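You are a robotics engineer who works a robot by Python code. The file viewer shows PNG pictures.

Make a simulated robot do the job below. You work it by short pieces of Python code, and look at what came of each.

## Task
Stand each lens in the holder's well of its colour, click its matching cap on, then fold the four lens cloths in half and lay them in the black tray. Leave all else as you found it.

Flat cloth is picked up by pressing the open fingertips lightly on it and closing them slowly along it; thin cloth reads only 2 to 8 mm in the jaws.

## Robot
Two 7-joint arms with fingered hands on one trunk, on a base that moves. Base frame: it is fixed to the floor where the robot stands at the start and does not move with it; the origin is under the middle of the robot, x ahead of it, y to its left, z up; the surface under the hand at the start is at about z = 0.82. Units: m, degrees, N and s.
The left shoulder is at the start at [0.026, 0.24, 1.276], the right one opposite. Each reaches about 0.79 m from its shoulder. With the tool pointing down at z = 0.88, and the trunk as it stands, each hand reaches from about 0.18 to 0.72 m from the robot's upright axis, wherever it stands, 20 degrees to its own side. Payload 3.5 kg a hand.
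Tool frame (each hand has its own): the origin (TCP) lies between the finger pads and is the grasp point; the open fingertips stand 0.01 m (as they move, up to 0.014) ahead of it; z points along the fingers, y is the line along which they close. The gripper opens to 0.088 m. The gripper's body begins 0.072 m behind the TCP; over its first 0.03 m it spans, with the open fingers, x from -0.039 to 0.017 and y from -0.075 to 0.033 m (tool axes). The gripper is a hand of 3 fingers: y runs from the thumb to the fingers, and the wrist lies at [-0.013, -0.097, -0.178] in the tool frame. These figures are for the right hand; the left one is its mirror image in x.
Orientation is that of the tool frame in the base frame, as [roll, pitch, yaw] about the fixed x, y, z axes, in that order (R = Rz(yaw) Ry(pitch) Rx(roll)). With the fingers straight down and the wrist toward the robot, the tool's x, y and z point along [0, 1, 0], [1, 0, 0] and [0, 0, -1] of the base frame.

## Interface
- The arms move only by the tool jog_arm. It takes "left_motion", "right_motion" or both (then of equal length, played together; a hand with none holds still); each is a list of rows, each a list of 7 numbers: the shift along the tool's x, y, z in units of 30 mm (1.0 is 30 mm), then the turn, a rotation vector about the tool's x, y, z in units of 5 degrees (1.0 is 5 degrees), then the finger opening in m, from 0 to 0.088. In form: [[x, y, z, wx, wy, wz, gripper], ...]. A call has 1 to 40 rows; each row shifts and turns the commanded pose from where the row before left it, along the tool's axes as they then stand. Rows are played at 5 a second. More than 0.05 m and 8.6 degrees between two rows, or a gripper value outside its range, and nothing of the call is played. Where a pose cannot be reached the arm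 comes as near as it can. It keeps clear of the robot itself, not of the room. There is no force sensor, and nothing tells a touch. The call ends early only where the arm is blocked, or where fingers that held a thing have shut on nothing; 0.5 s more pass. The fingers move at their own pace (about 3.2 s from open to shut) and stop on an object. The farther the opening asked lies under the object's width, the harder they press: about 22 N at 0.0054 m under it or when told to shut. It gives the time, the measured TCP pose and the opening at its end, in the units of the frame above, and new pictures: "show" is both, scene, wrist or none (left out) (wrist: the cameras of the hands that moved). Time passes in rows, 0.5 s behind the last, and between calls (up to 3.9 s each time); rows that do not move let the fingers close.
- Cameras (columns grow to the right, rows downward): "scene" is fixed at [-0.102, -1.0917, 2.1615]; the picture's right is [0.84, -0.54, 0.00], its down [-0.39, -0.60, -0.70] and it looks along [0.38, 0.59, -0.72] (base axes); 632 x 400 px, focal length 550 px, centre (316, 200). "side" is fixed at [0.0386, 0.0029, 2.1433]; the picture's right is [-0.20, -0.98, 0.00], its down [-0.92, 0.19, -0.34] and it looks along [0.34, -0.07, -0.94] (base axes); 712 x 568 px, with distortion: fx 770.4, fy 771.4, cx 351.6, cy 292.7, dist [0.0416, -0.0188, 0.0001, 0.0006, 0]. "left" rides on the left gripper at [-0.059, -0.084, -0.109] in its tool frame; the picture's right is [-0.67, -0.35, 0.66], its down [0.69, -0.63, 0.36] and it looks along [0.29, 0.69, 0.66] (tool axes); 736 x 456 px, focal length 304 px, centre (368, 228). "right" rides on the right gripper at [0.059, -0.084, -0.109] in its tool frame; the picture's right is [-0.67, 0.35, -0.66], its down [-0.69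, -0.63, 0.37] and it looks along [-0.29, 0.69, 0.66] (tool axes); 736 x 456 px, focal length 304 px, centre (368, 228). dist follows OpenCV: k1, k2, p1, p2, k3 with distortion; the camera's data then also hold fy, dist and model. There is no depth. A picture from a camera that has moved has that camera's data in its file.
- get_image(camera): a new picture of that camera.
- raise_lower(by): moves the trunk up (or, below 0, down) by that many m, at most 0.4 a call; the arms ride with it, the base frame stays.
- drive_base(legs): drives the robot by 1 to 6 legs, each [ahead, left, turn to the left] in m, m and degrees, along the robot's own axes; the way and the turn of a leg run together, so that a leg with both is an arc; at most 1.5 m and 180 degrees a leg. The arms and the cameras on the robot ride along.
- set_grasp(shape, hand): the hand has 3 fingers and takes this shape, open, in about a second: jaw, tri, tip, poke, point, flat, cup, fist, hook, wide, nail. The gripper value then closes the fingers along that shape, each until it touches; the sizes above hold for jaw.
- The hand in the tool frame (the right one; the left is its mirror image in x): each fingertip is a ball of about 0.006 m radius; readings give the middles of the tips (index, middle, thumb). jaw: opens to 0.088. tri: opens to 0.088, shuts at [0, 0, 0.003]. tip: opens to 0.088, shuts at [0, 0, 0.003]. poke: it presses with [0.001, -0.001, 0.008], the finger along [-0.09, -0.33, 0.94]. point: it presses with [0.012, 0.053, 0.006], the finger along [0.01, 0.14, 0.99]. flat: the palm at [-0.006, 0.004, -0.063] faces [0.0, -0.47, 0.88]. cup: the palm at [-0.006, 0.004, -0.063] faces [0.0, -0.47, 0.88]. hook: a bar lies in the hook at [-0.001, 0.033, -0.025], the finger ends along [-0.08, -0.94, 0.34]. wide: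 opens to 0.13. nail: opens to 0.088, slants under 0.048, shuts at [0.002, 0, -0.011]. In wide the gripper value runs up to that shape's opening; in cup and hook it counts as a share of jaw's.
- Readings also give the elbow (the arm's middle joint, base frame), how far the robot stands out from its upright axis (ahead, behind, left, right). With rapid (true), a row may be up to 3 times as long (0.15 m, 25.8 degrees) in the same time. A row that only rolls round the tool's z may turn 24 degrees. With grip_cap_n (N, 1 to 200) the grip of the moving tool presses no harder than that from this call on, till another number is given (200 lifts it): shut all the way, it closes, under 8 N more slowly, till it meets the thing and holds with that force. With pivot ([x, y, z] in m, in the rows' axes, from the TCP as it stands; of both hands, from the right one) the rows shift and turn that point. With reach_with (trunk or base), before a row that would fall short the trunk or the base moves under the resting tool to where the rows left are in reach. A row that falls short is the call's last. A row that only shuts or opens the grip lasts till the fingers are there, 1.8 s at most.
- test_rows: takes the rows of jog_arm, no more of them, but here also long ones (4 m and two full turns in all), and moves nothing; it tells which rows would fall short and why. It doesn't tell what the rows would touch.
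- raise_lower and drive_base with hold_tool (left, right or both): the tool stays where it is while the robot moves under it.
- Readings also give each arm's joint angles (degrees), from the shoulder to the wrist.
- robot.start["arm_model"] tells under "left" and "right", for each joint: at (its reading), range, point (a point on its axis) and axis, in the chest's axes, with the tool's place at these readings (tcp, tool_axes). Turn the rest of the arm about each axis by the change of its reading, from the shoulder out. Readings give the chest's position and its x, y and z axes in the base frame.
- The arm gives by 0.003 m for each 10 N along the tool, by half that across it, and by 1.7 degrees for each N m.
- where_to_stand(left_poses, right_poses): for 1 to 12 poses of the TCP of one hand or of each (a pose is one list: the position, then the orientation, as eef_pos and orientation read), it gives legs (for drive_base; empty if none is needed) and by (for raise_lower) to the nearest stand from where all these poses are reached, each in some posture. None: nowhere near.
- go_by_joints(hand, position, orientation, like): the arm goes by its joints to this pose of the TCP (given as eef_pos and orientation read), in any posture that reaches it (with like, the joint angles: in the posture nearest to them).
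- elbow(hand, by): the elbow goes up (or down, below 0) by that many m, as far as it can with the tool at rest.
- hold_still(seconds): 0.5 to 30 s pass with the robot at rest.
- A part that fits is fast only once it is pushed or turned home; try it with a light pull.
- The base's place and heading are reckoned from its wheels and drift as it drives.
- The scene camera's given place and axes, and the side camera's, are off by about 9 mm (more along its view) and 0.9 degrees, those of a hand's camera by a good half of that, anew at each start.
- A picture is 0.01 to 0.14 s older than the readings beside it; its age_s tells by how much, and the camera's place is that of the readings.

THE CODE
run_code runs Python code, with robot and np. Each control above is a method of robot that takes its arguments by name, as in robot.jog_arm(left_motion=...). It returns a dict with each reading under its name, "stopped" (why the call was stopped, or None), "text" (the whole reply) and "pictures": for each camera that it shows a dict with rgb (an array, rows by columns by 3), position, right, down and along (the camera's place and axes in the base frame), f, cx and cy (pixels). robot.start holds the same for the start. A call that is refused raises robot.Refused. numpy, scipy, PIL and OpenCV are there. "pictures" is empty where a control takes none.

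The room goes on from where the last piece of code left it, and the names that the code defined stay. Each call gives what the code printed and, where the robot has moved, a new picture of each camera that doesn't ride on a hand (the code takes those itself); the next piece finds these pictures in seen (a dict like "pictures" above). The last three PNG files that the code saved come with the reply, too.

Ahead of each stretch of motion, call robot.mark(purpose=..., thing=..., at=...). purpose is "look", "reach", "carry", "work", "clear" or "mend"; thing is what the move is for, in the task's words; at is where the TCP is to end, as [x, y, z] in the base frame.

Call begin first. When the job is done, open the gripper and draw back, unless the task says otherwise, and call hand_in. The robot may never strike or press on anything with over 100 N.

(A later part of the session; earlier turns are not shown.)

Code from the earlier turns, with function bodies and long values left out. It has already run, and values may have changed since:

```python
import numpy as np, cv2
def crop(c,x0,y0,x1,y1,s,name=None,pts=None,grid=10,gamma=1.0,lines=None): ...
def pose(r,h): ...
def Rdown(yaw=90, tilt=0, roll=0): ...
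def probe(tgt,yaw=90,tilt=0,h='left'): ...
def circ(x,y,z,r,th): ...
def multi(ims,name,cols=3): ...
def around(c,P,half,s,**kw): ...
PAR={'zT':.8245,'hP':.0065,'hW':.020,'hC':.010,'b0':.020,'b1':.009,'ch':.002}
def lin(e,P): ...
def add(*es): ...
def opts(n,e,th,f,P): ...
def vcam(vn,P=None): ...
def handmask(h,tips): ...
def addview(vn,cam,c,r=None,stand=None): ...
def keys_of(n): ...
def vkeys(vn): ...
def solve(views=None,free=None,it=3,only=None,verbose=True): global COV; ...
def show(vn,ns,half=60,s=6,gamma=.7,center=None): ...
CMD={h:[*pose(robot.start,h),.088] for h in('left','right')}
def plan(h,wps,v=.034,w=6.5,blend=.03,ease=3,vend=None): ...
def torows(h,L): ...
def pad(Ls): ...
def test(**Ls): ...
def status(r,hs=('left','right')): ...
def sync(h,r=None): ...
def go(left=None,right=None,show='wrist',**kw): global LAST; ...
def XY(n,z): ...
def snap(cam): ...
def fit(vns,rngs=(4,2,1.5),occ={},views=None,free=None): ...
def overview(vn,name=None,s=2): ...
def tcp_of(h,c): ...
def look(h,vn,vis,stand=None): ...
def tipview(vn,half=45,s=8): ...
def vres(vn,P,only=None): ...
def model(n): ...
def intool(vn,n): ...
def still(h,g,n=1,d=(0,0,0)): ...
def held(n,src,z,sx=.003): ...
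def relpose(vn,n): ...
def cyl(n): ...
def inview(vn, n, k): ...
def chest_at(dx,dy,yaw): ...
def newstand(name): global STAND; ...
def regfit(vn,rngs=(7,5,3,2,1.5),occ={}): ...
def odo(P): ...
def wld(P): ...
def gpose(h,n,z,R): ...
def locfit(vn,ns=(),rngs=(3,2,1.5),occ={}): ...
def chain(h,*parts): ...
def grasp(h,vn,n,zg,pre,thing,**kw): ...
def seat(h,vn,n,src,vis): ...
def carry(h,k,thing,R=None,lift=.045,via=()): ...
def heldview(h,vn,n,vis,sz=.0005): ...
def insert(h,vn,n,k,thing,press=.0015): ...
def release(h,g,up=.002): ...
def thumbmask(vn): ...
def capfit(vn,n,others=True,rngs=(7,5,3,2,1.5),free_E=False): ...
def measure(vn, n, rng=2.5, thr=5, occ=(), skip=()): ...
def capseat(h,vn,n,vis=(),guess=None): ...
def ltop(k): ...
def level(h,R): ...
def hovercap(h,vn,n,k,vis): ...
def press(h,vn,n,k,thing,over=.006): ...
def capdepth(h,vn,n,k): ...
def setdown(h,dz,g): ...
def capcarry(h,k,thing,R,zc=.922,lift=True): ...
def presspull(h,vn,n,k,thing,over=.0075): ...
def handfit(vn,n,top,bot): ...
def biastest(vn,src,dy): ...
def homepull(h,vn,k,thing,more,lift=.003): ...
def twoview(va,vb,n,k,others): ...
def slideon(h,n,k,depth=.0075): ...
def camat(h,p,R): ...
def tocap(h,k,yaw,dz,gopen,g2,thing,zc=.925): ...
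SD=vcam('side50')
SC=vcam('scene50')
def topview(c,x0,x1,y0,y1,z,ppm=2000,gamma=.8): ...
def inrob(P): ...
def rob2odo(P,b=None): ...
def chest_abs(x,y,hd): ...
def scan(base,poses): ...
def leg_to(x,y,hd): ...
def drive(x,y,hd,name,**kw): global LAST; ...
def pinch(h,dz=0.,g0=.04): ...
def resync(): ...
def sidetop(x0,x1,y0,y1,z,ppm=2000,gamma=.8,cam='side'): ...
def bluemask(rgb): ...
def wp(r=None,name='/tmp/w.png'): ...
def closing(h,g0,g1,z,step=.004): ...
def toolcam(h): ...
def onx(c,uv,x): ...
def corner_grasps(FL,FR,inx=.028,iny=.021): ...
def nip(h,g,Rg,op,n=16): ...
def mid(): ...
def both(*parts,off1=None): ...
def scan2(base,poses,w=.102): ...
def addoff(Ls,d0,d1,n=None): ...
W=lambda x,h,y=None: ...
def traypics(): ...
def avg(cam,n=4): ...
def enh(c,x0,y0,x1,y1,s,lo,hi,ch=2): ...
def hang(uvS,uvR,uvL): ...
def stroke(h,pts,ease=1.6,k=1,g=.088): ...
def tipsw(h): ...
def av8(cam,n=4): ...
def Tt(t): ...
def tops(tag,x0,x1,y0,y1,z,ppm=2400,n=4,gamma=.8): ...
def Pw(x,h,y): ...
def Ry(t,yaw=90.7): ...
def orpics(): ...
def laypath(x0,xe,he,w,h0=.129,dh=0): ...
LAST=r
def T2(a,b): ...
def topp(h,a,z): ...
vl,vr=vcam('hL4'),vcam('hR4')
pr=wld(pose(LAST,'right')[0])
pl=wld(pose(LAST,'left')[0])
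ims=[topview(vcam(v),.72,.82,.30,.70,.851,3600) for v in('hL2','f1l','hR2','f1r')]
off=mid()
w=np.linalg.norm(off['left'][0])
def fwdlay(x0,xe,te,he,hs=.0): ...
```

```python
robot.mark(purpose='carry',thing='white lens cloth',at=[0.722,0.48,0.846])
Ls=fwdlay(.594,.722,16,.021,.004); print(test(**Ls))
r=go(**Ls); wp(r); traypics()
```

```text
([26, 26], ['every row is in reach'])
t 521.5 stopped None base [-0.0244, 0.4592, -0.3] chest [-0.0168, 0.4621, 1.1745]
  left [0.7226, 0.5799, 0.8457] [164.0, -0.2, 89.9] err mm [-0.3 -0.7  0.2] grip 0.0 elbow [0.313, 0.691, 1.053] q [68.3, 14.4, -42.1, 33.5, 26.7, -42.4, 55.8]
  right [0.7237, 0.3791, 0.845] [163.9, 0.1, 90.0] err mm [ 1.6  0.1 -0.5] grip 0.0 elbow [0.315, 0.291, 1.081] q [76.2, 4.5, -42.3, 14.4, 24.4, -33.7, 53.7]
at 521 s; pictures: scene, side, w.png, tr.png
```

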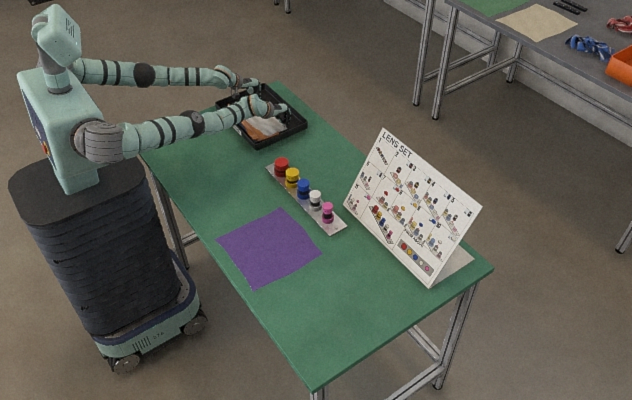

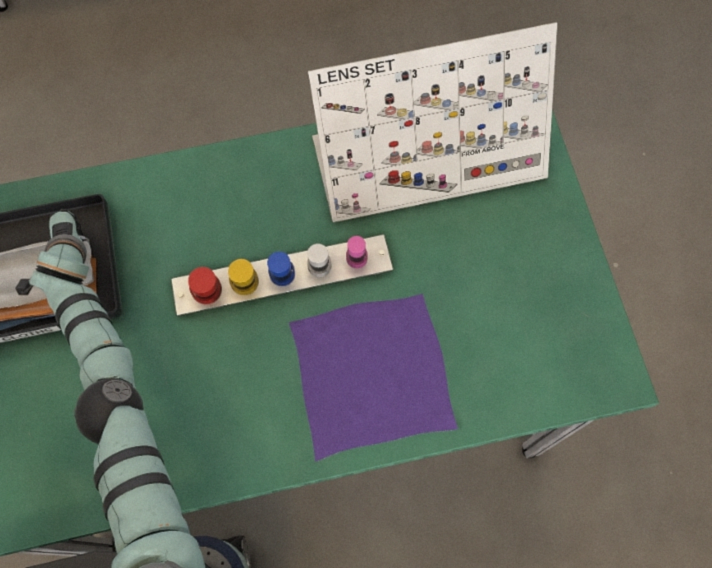

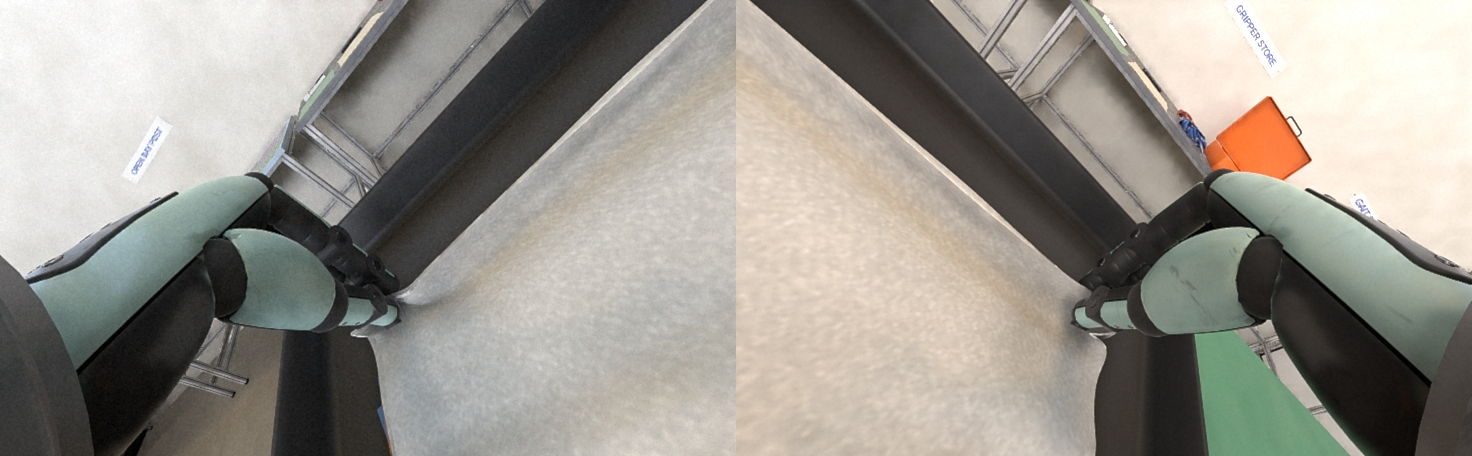

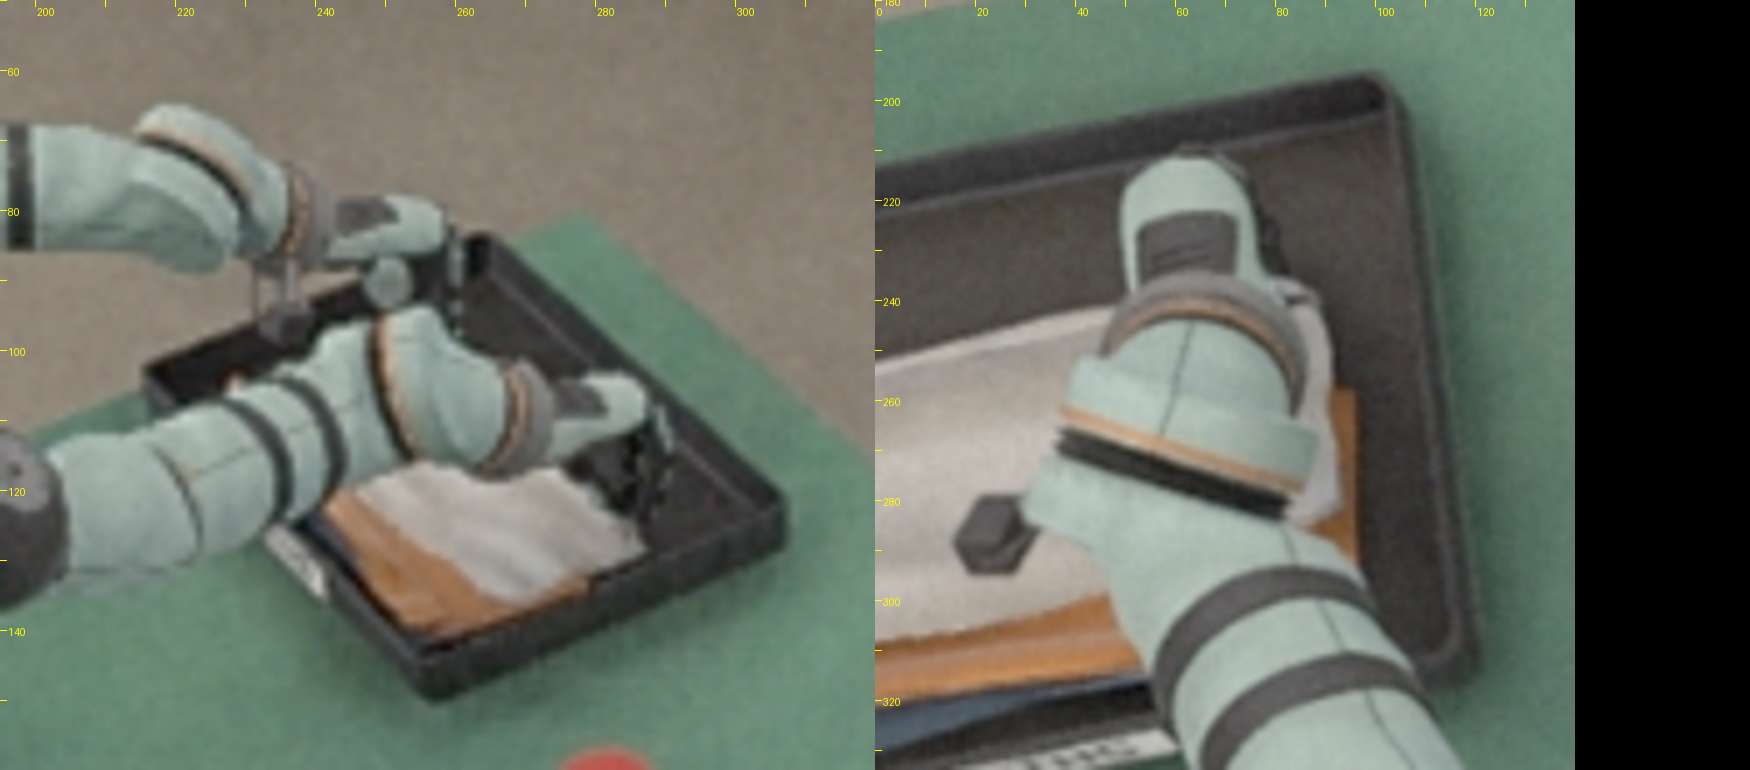

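```python
robot.mark(purpose='clear',thing='white lens cloth',at=[0.59,0.475,0.945])
mid(); c=CMD['mid'][0].copy(); R=CMD['mid'][1]
Ls=both([(c+[0,0,.0005],R,.008),(c+[0,0,.0015],R,.016),(c+[0,0,.003],R,.022),(c+[0,0,.005],R,.024)],([(c+[0,0,.03],None,.028,.008),(c+[-.03,0,.07],Tt(12),.04,.02),(np.array([.587,.474,.945]),Tt(0),.054,.028)],dict(ease=2)))
print(test(**Ls))
r=go(**Ls); wp(r); traypics(); tops('w9',.54,.79,.33,.66,.834,n=1);
```

```text
([16, 16], ['every row is in reach'])
t 526.5 stopped None base [-0.0244, 0.4592, -0.3] chest [-0.017, 0.4619, 1.1746]
  left [0.5875, 0.5737, 0.945] [-179.9, 0.0, 90.0] err mm [ 0.1 -1.1  0. ] grip 0.054 elbow [0.29, 0.771, 1.028] q [58.0, 26.7, -31.8, 86.9, 58.7, -105.4, 76.3]
  right [0.5877, 0.3731, 0.945] [179.7, -0.1, 89.9] err mm [ 1.1 -0.1  0. ] grip 0.0536 elbow [0.293, 0.169, 1.031] q [60.2, 23.3, -33.8, 84.4, 56.9, -105.0, 77.9]
w9l tcp [0.5876 0.5738 0.945 ] minus cmd mm [ 0.3 -0.9 -0. ] deg [-0.05  0.02  0.15]
w9r tcp [0.5877 0.3728 0.9451] minus cmd mm [ 1.1 -0.4  0.1] deg [ 0.16 -0.19  0.17]
at 527 s; pictures: scene, side, w.png, tr.png, top.png
```

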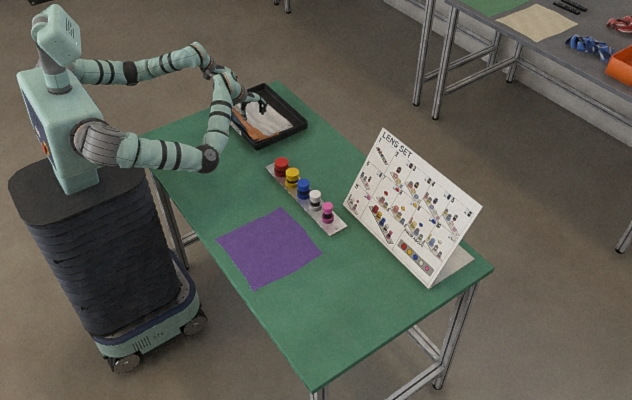

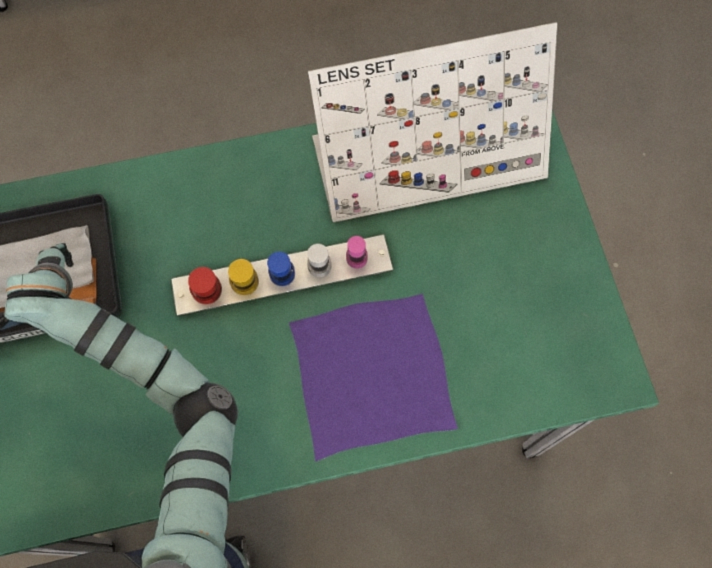

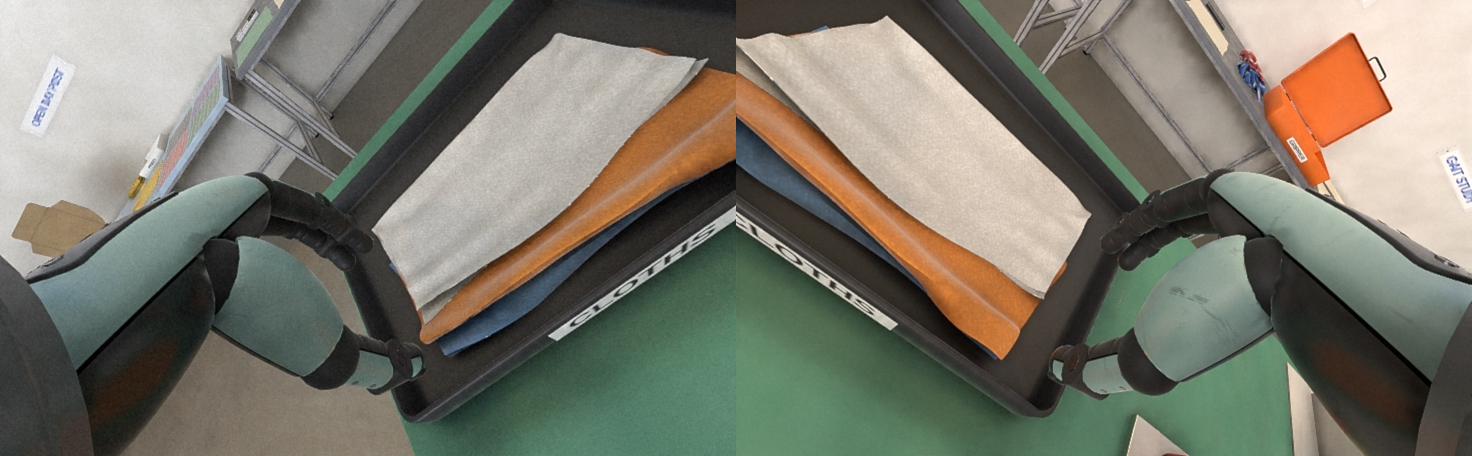

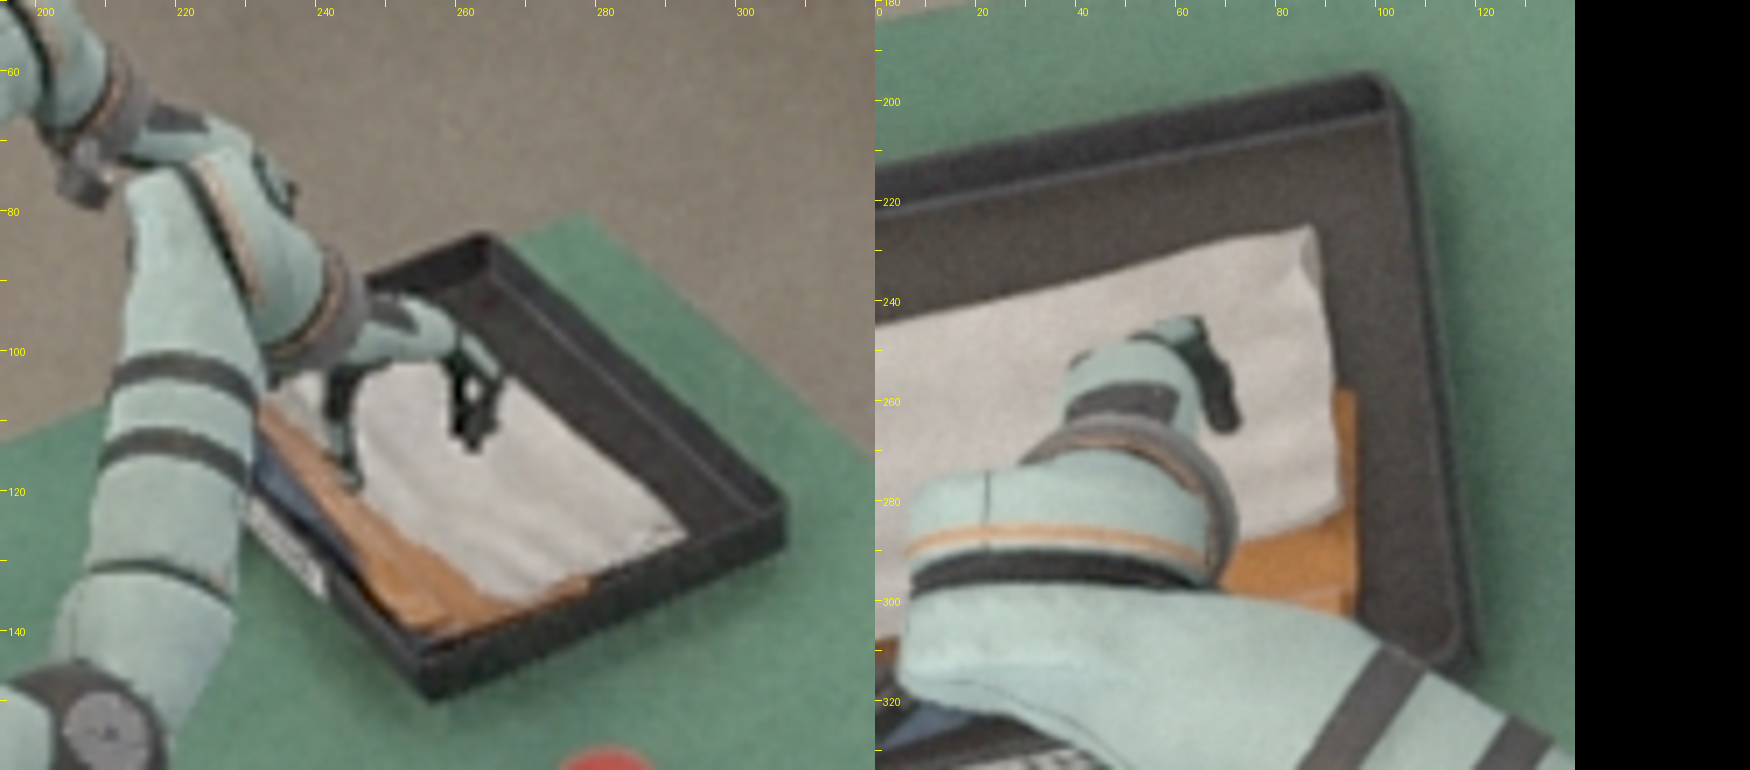

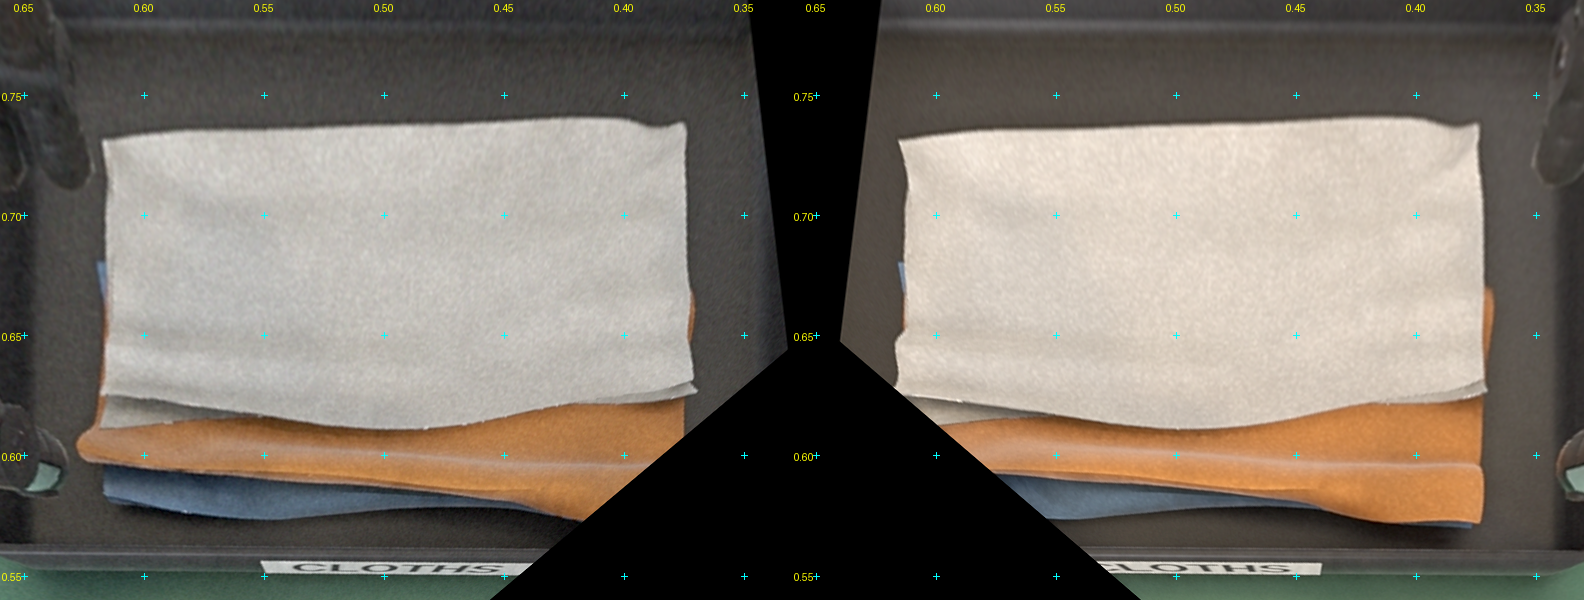

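```python
robot.mark(purpose='reach',thing='purple lens cloth',at=[0.468,-0.10,0.829])
r=drive(-.142,-.117,0,'G')
for h in('left','right'): CMD[h][2]=.054
wp(); tops('p1',.38,.66,-.26,.10,.821,ppm=2200,n=1); sidetop(.18,.52,-.27,.10,.821,2400).save('/tmp/b.png')
```

```text
t 529.7 stopped None base [-0.1442, -0.1183, -0.1] chest [-0.1356, -0.1194, 1.1747]
  left [0.4691, -0.0046, 0.9458] [180.0, -0.2, 90.1] err mm [0. 0. 0.] grip 0.0544 elbow [0.172, 0.195, 1.028] q [58.0, 26.8, -31.8, 86.9, 58.7, -105.3, 76.2]
  right [0.4697, -0.2053, 0.9451] [179.6, -0.3, 90.1] err mm [0. 0. 0.] grip 0.0536 elbow [0.176, -0.408, 1.031] q [60.2, 23.2, -33.8, 84.3, 56.8, -104.9, 77.8]
p1l tcp [ 0.4691 -0.0045  0.9458] minus cmd mm [-0.   0.1  0. ] deg [-0.09 -0.    0.01]
p1r tcp [ 0.4697 -0.2055  0.9451] minus cmd mm [ 0.  -0.2 -0. ] deg [0.05 0.08 0.01]
at 530 s; pictures: scene, side, w.png, top.png, b.png
```

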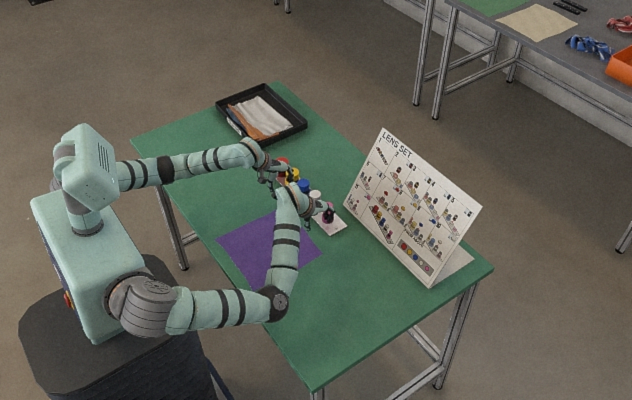

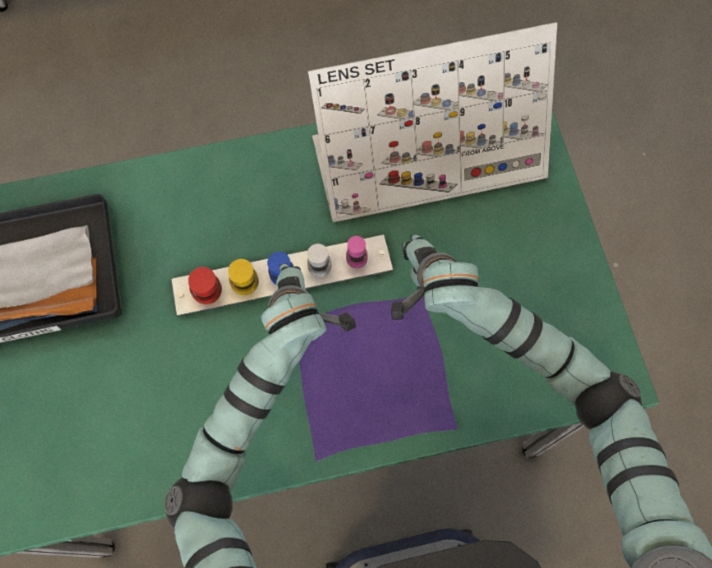

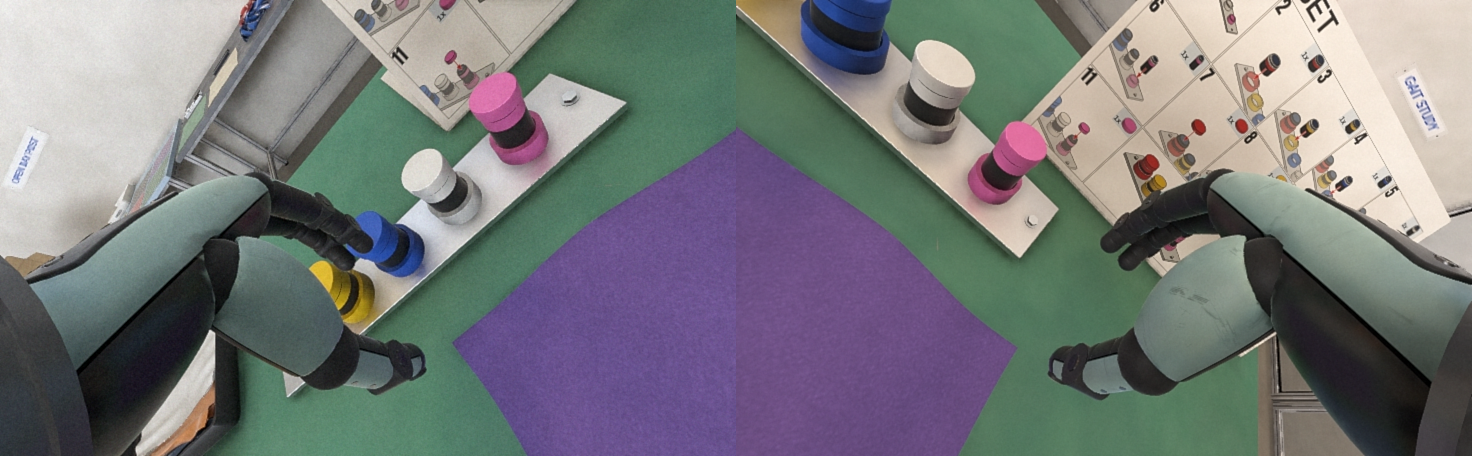

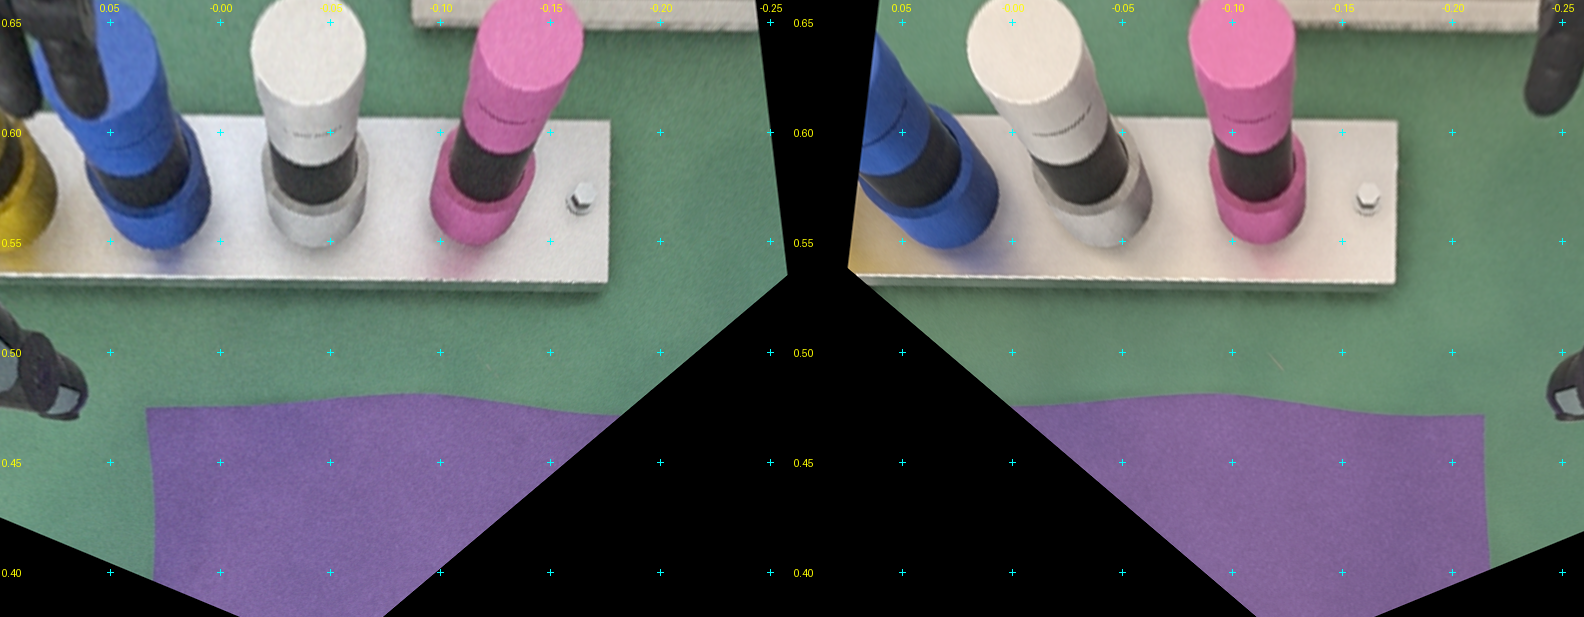

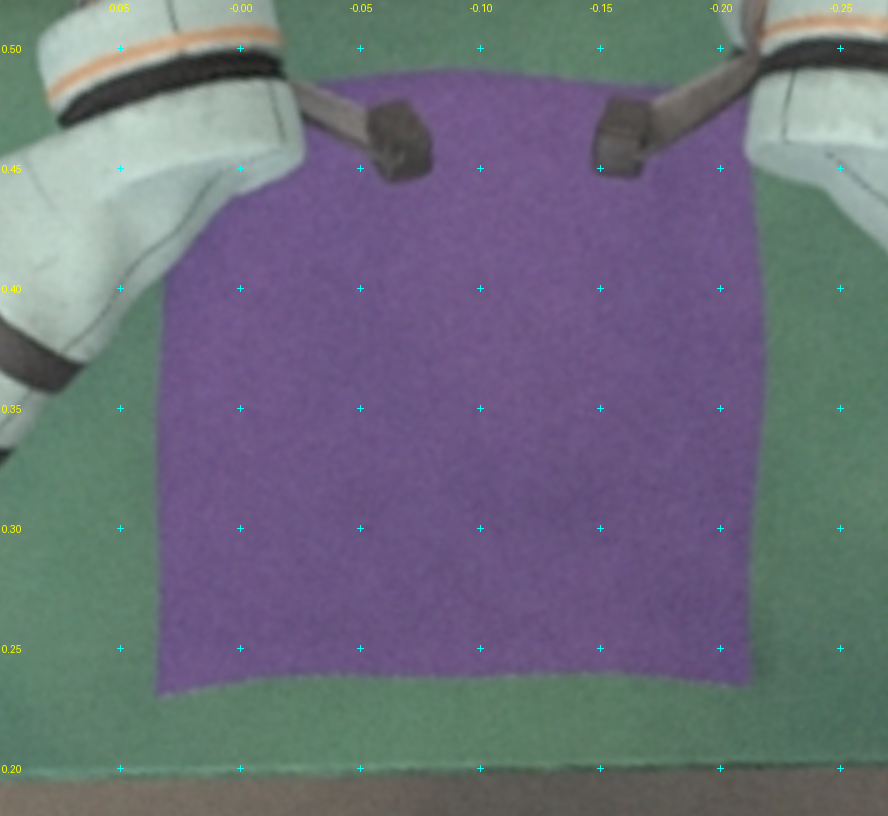

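```python
A=np.array([odo([.475,.0337,0]),odo([.472,-.2148,0])])[:,:2]; B=np.array([[.4818,.0374],[.486,-.2117]])
th=np.arctan2(*(B[0]-B[1])[::-1])-np.arctan2(*(A[0]-A[1])[::-1]); R2=np.array([[np.cos(th),-np.sin(th)],[np.sin(th),np.cos(th)]]); o=np.array([.56,0])
t=B.mean(0)-(R2@(A.mean(0)-o)+o); PAR['SG0'],PAR['SG1'],PAR['SG2']=t[0],t[1],th; print(np.degrees(th),t,wld([*A[0],0]),wld([*A[1],0]))
dyaw=-np.degrees(th)
def nip2(h,g,Rg,op,shift,n=6,m=5,pre=None):
    pre=[] if pre is None else pre
    return chain(h,(pre+[(g+[0,0,.01],Rg,op,.013),(g,None,None,.005)],dict(ease=1.5)),[(g,Rg,op)]+[(g+shift*min(1,(i+1)/n),Rg,0) for i in range(n+m)])
# edge at the hands: left x=.4822 (y=.016), right x=.4852 (y=-.190)
op=.038; G={'left':np.array([.4822-.0165,.0155]),'right':np.array([.4852-.0165,-.1905])}; Rg=Rdown(90.9+dyaw,-1); Ls={}
for h in G:
    g=odo([*G[h],.829]); Ls[h]=nip2(h,g,Rg,op,np.array([-.014,0,0]),n=7,m=5,pre=[(g+[0,0,.04],Rg,op,.026)])
print(test(**Ls))
```

```text
1.6576212873187595 [0.0068 0.02  ] [0.4818 0.0371 0.    ] [ 0.486  -0.2114  0.    ]
([22, 22], ['every row is in reach'])
at 530 s; pictures: scene, side
```

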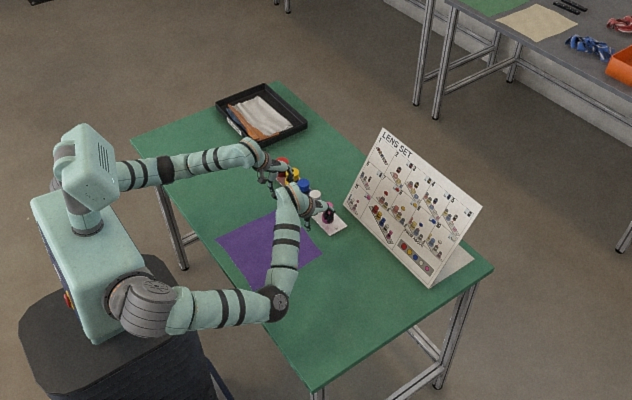

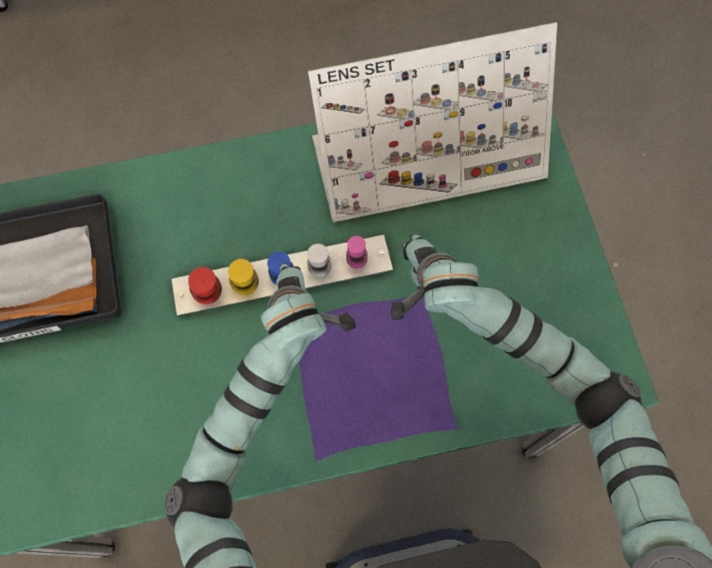

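```python
r=go(**Ls,grip_cap_n=7); P=wp(r); sidetop(.18,.52,-.27,.10,.821,2400).save('/tmp/b.png')
multi([crop(P['left'],330,210,470,350,6),crop(P['right'],270,210,410,350,6)],'/tmp/a.png',2); print(LAST['left_fingertips'],LAST['right_fingertips'])
```

```text
t 534.5 stopped None base [-0.1405, -0.1191, -0.3] chest [-0.1362, -0.1156, 1.1747]
  left [0.4447, 0.0003, 0.8301] [-179.1, 0.2, 89.1] err mm [-0.1  1.9  1.1] grip 0.0 elbow [0.133, 0.203, 0.98] q [47.2, 25.6, -37.7, 84.3, 45.6, -88.3, 71.4]
  right [0.4423, -0.2049, 0.8305] [-179.0, 0.1, 89.2] err mm [0.5 2.7 1.5] grip 0.0 elbow [0.139, -0.413, 0.981] q [49.6, 21.8, -40.0, 82.1, 44.0, -90.9, 76.2]
[[-0.0071, 0.0001, 0.0038], [0.0097, 0.009, 0.0019], [0.0023, -0.0008, 0.0017]] [[0.0053, 0.0027, 0.0034], [-0.009, -0.0009, 0.0029], [-0.0008, -0.0007, 0.003]]
at 535 s; pictures: scene, side, w.png, b.png, a.png
```

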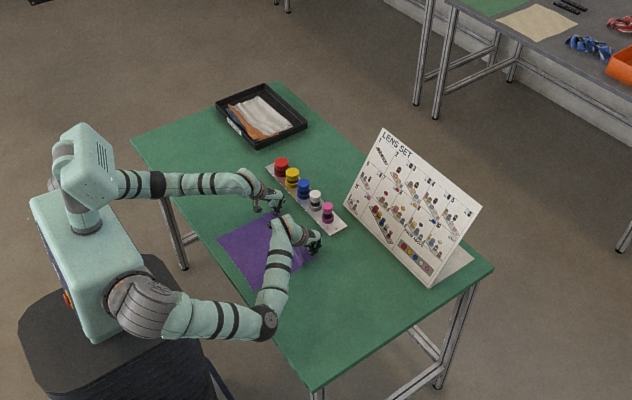

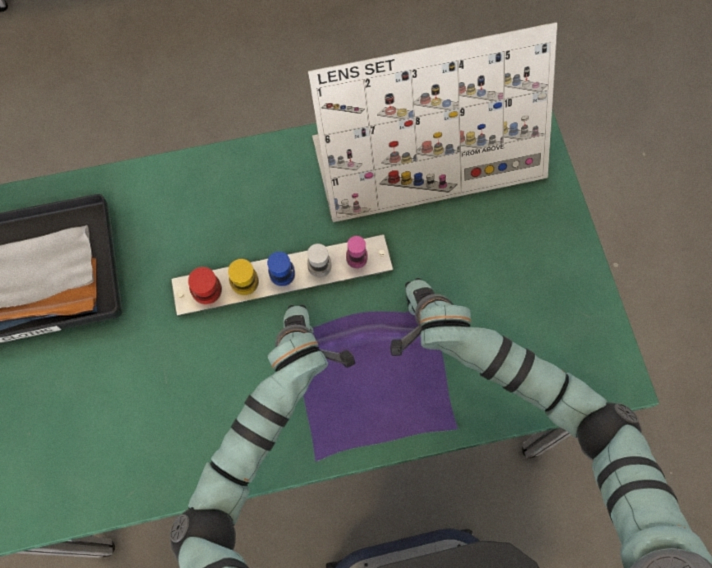

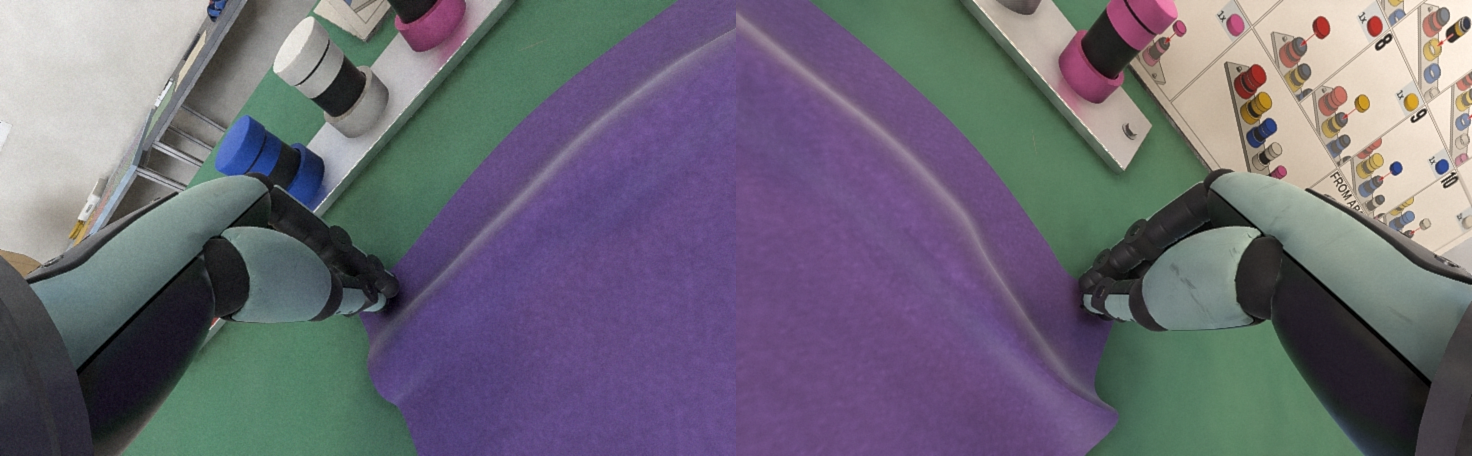

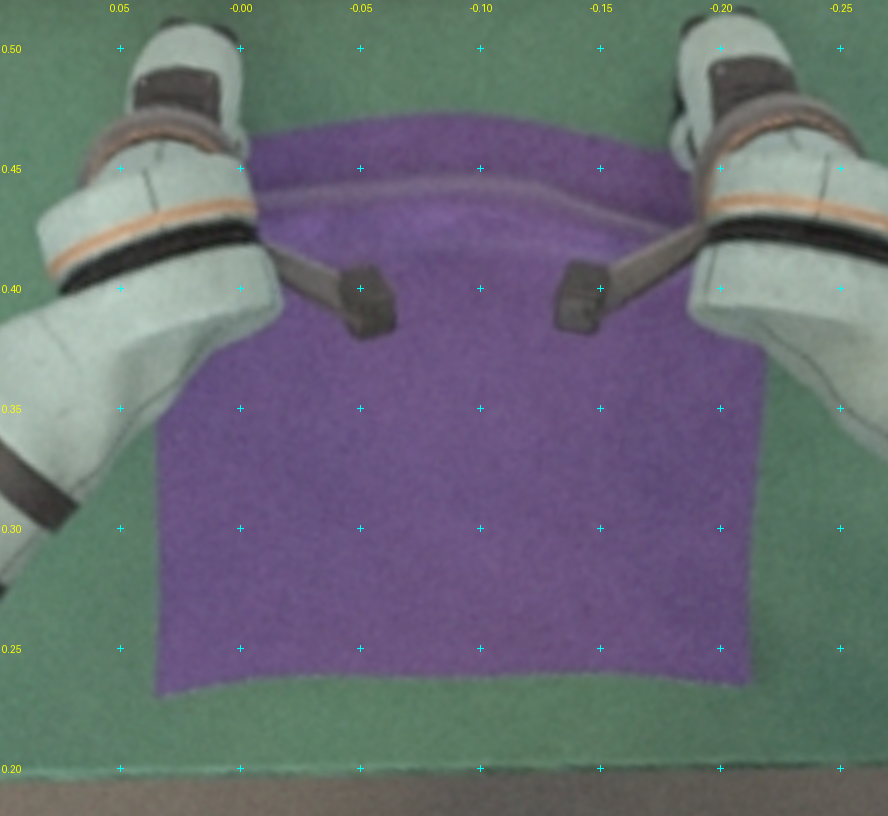

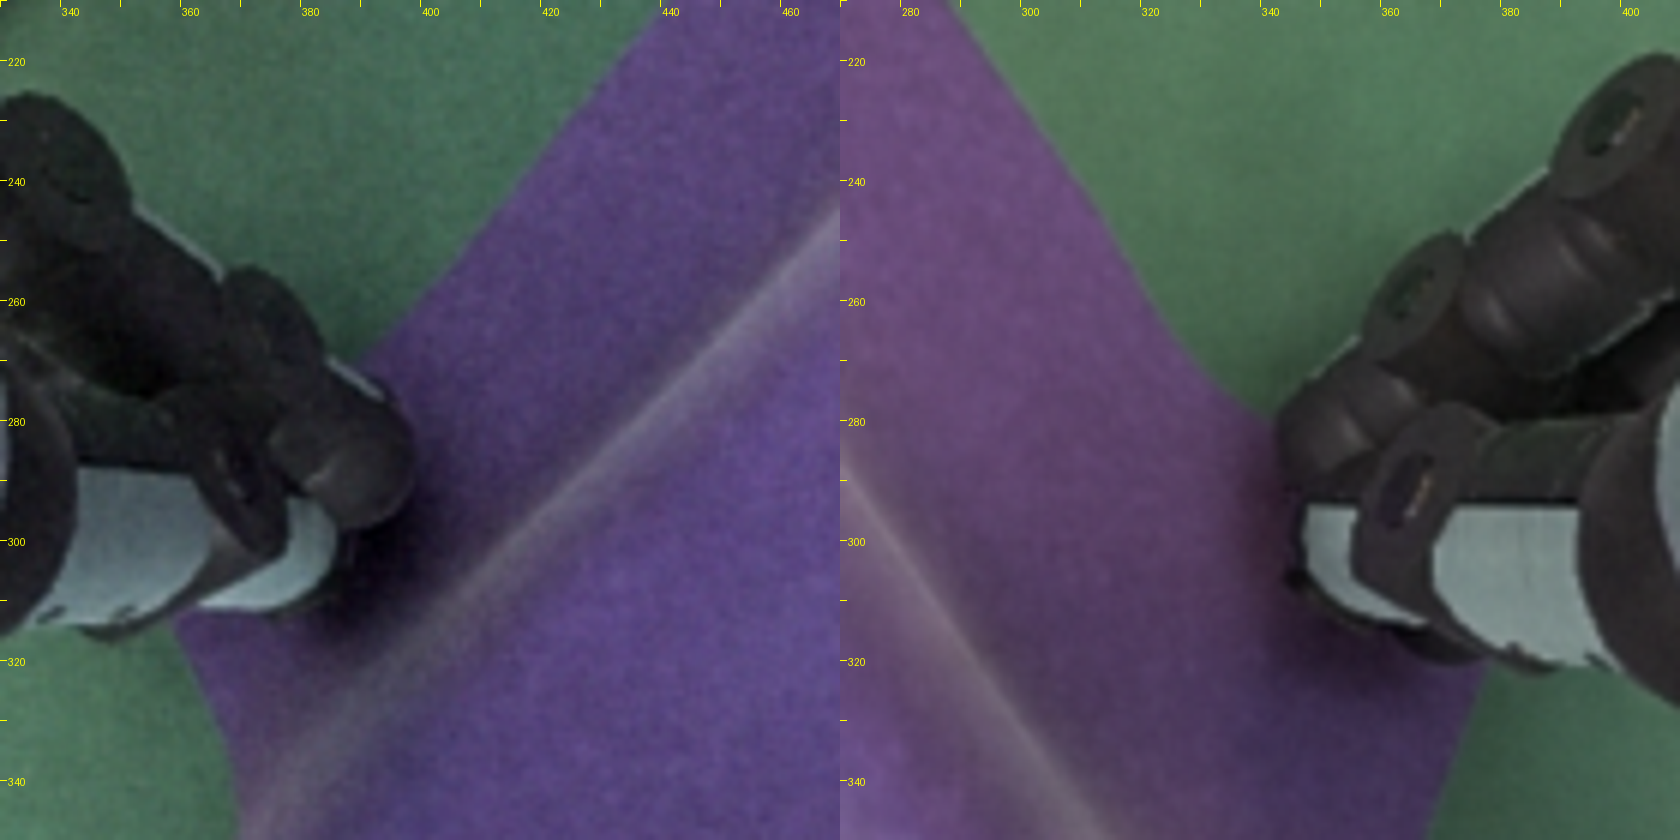

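```python
robot.mark(purpose='mend',thing='purple lens cloth',at=[0.42,-0.105,0.829])
mid(); c=CMD['mid'][0].copy()
Ls=both(([(c+[0,0,.028],None,0,.009)],dict(ease=1.5)))
r=go(**Ls); P=wp(r); tops('p2',.34,.52,-.25,.07,.826,ppm=2400,n=1); sidetop(.18,.52,-.27,.10,.821,2400).save('/tmp/b.png')
```

```text
t 536.9 stopped None base [-0.1404, -0.1191, -0.3] chest [-0.1347, -0.1152, 1.1746]
  left [0.4452, 0.0011, 0.8564] [-179.1, 0.2, 89.1] err mm [ 0.4  2.7 -0.6] grip 0.0 elbow [0.138, 0.205, 0.986] q [48.4, 26.1, -35.7, 87.4, 48.9, -93.8, 72.8]
  right [0.4427, -0.2053, 0.857] [-179.0, 0.2, 89.2] err mm [0.9 2.3 0. ] grip 0.0 elbow [0.146, -0.417, 0.99] q [51.2, 22.9, -38.8, 85.3, 47.9, -96.2, 78.1]
p2l tcp [0.4459 0.0003 0.8566] minus cmd mm [ 1.1  1.9 -0.4] deg [-0.21 -0.11 -0.15]
p2r tcp [ 0.4428 -0.2054  0.8569] minus cmd mm [ 1.   2.2 -0.1] deg [-0.17  0.09  0.03]
at 538 s; pictures: scene, side, w.png, top.png, b.png
```

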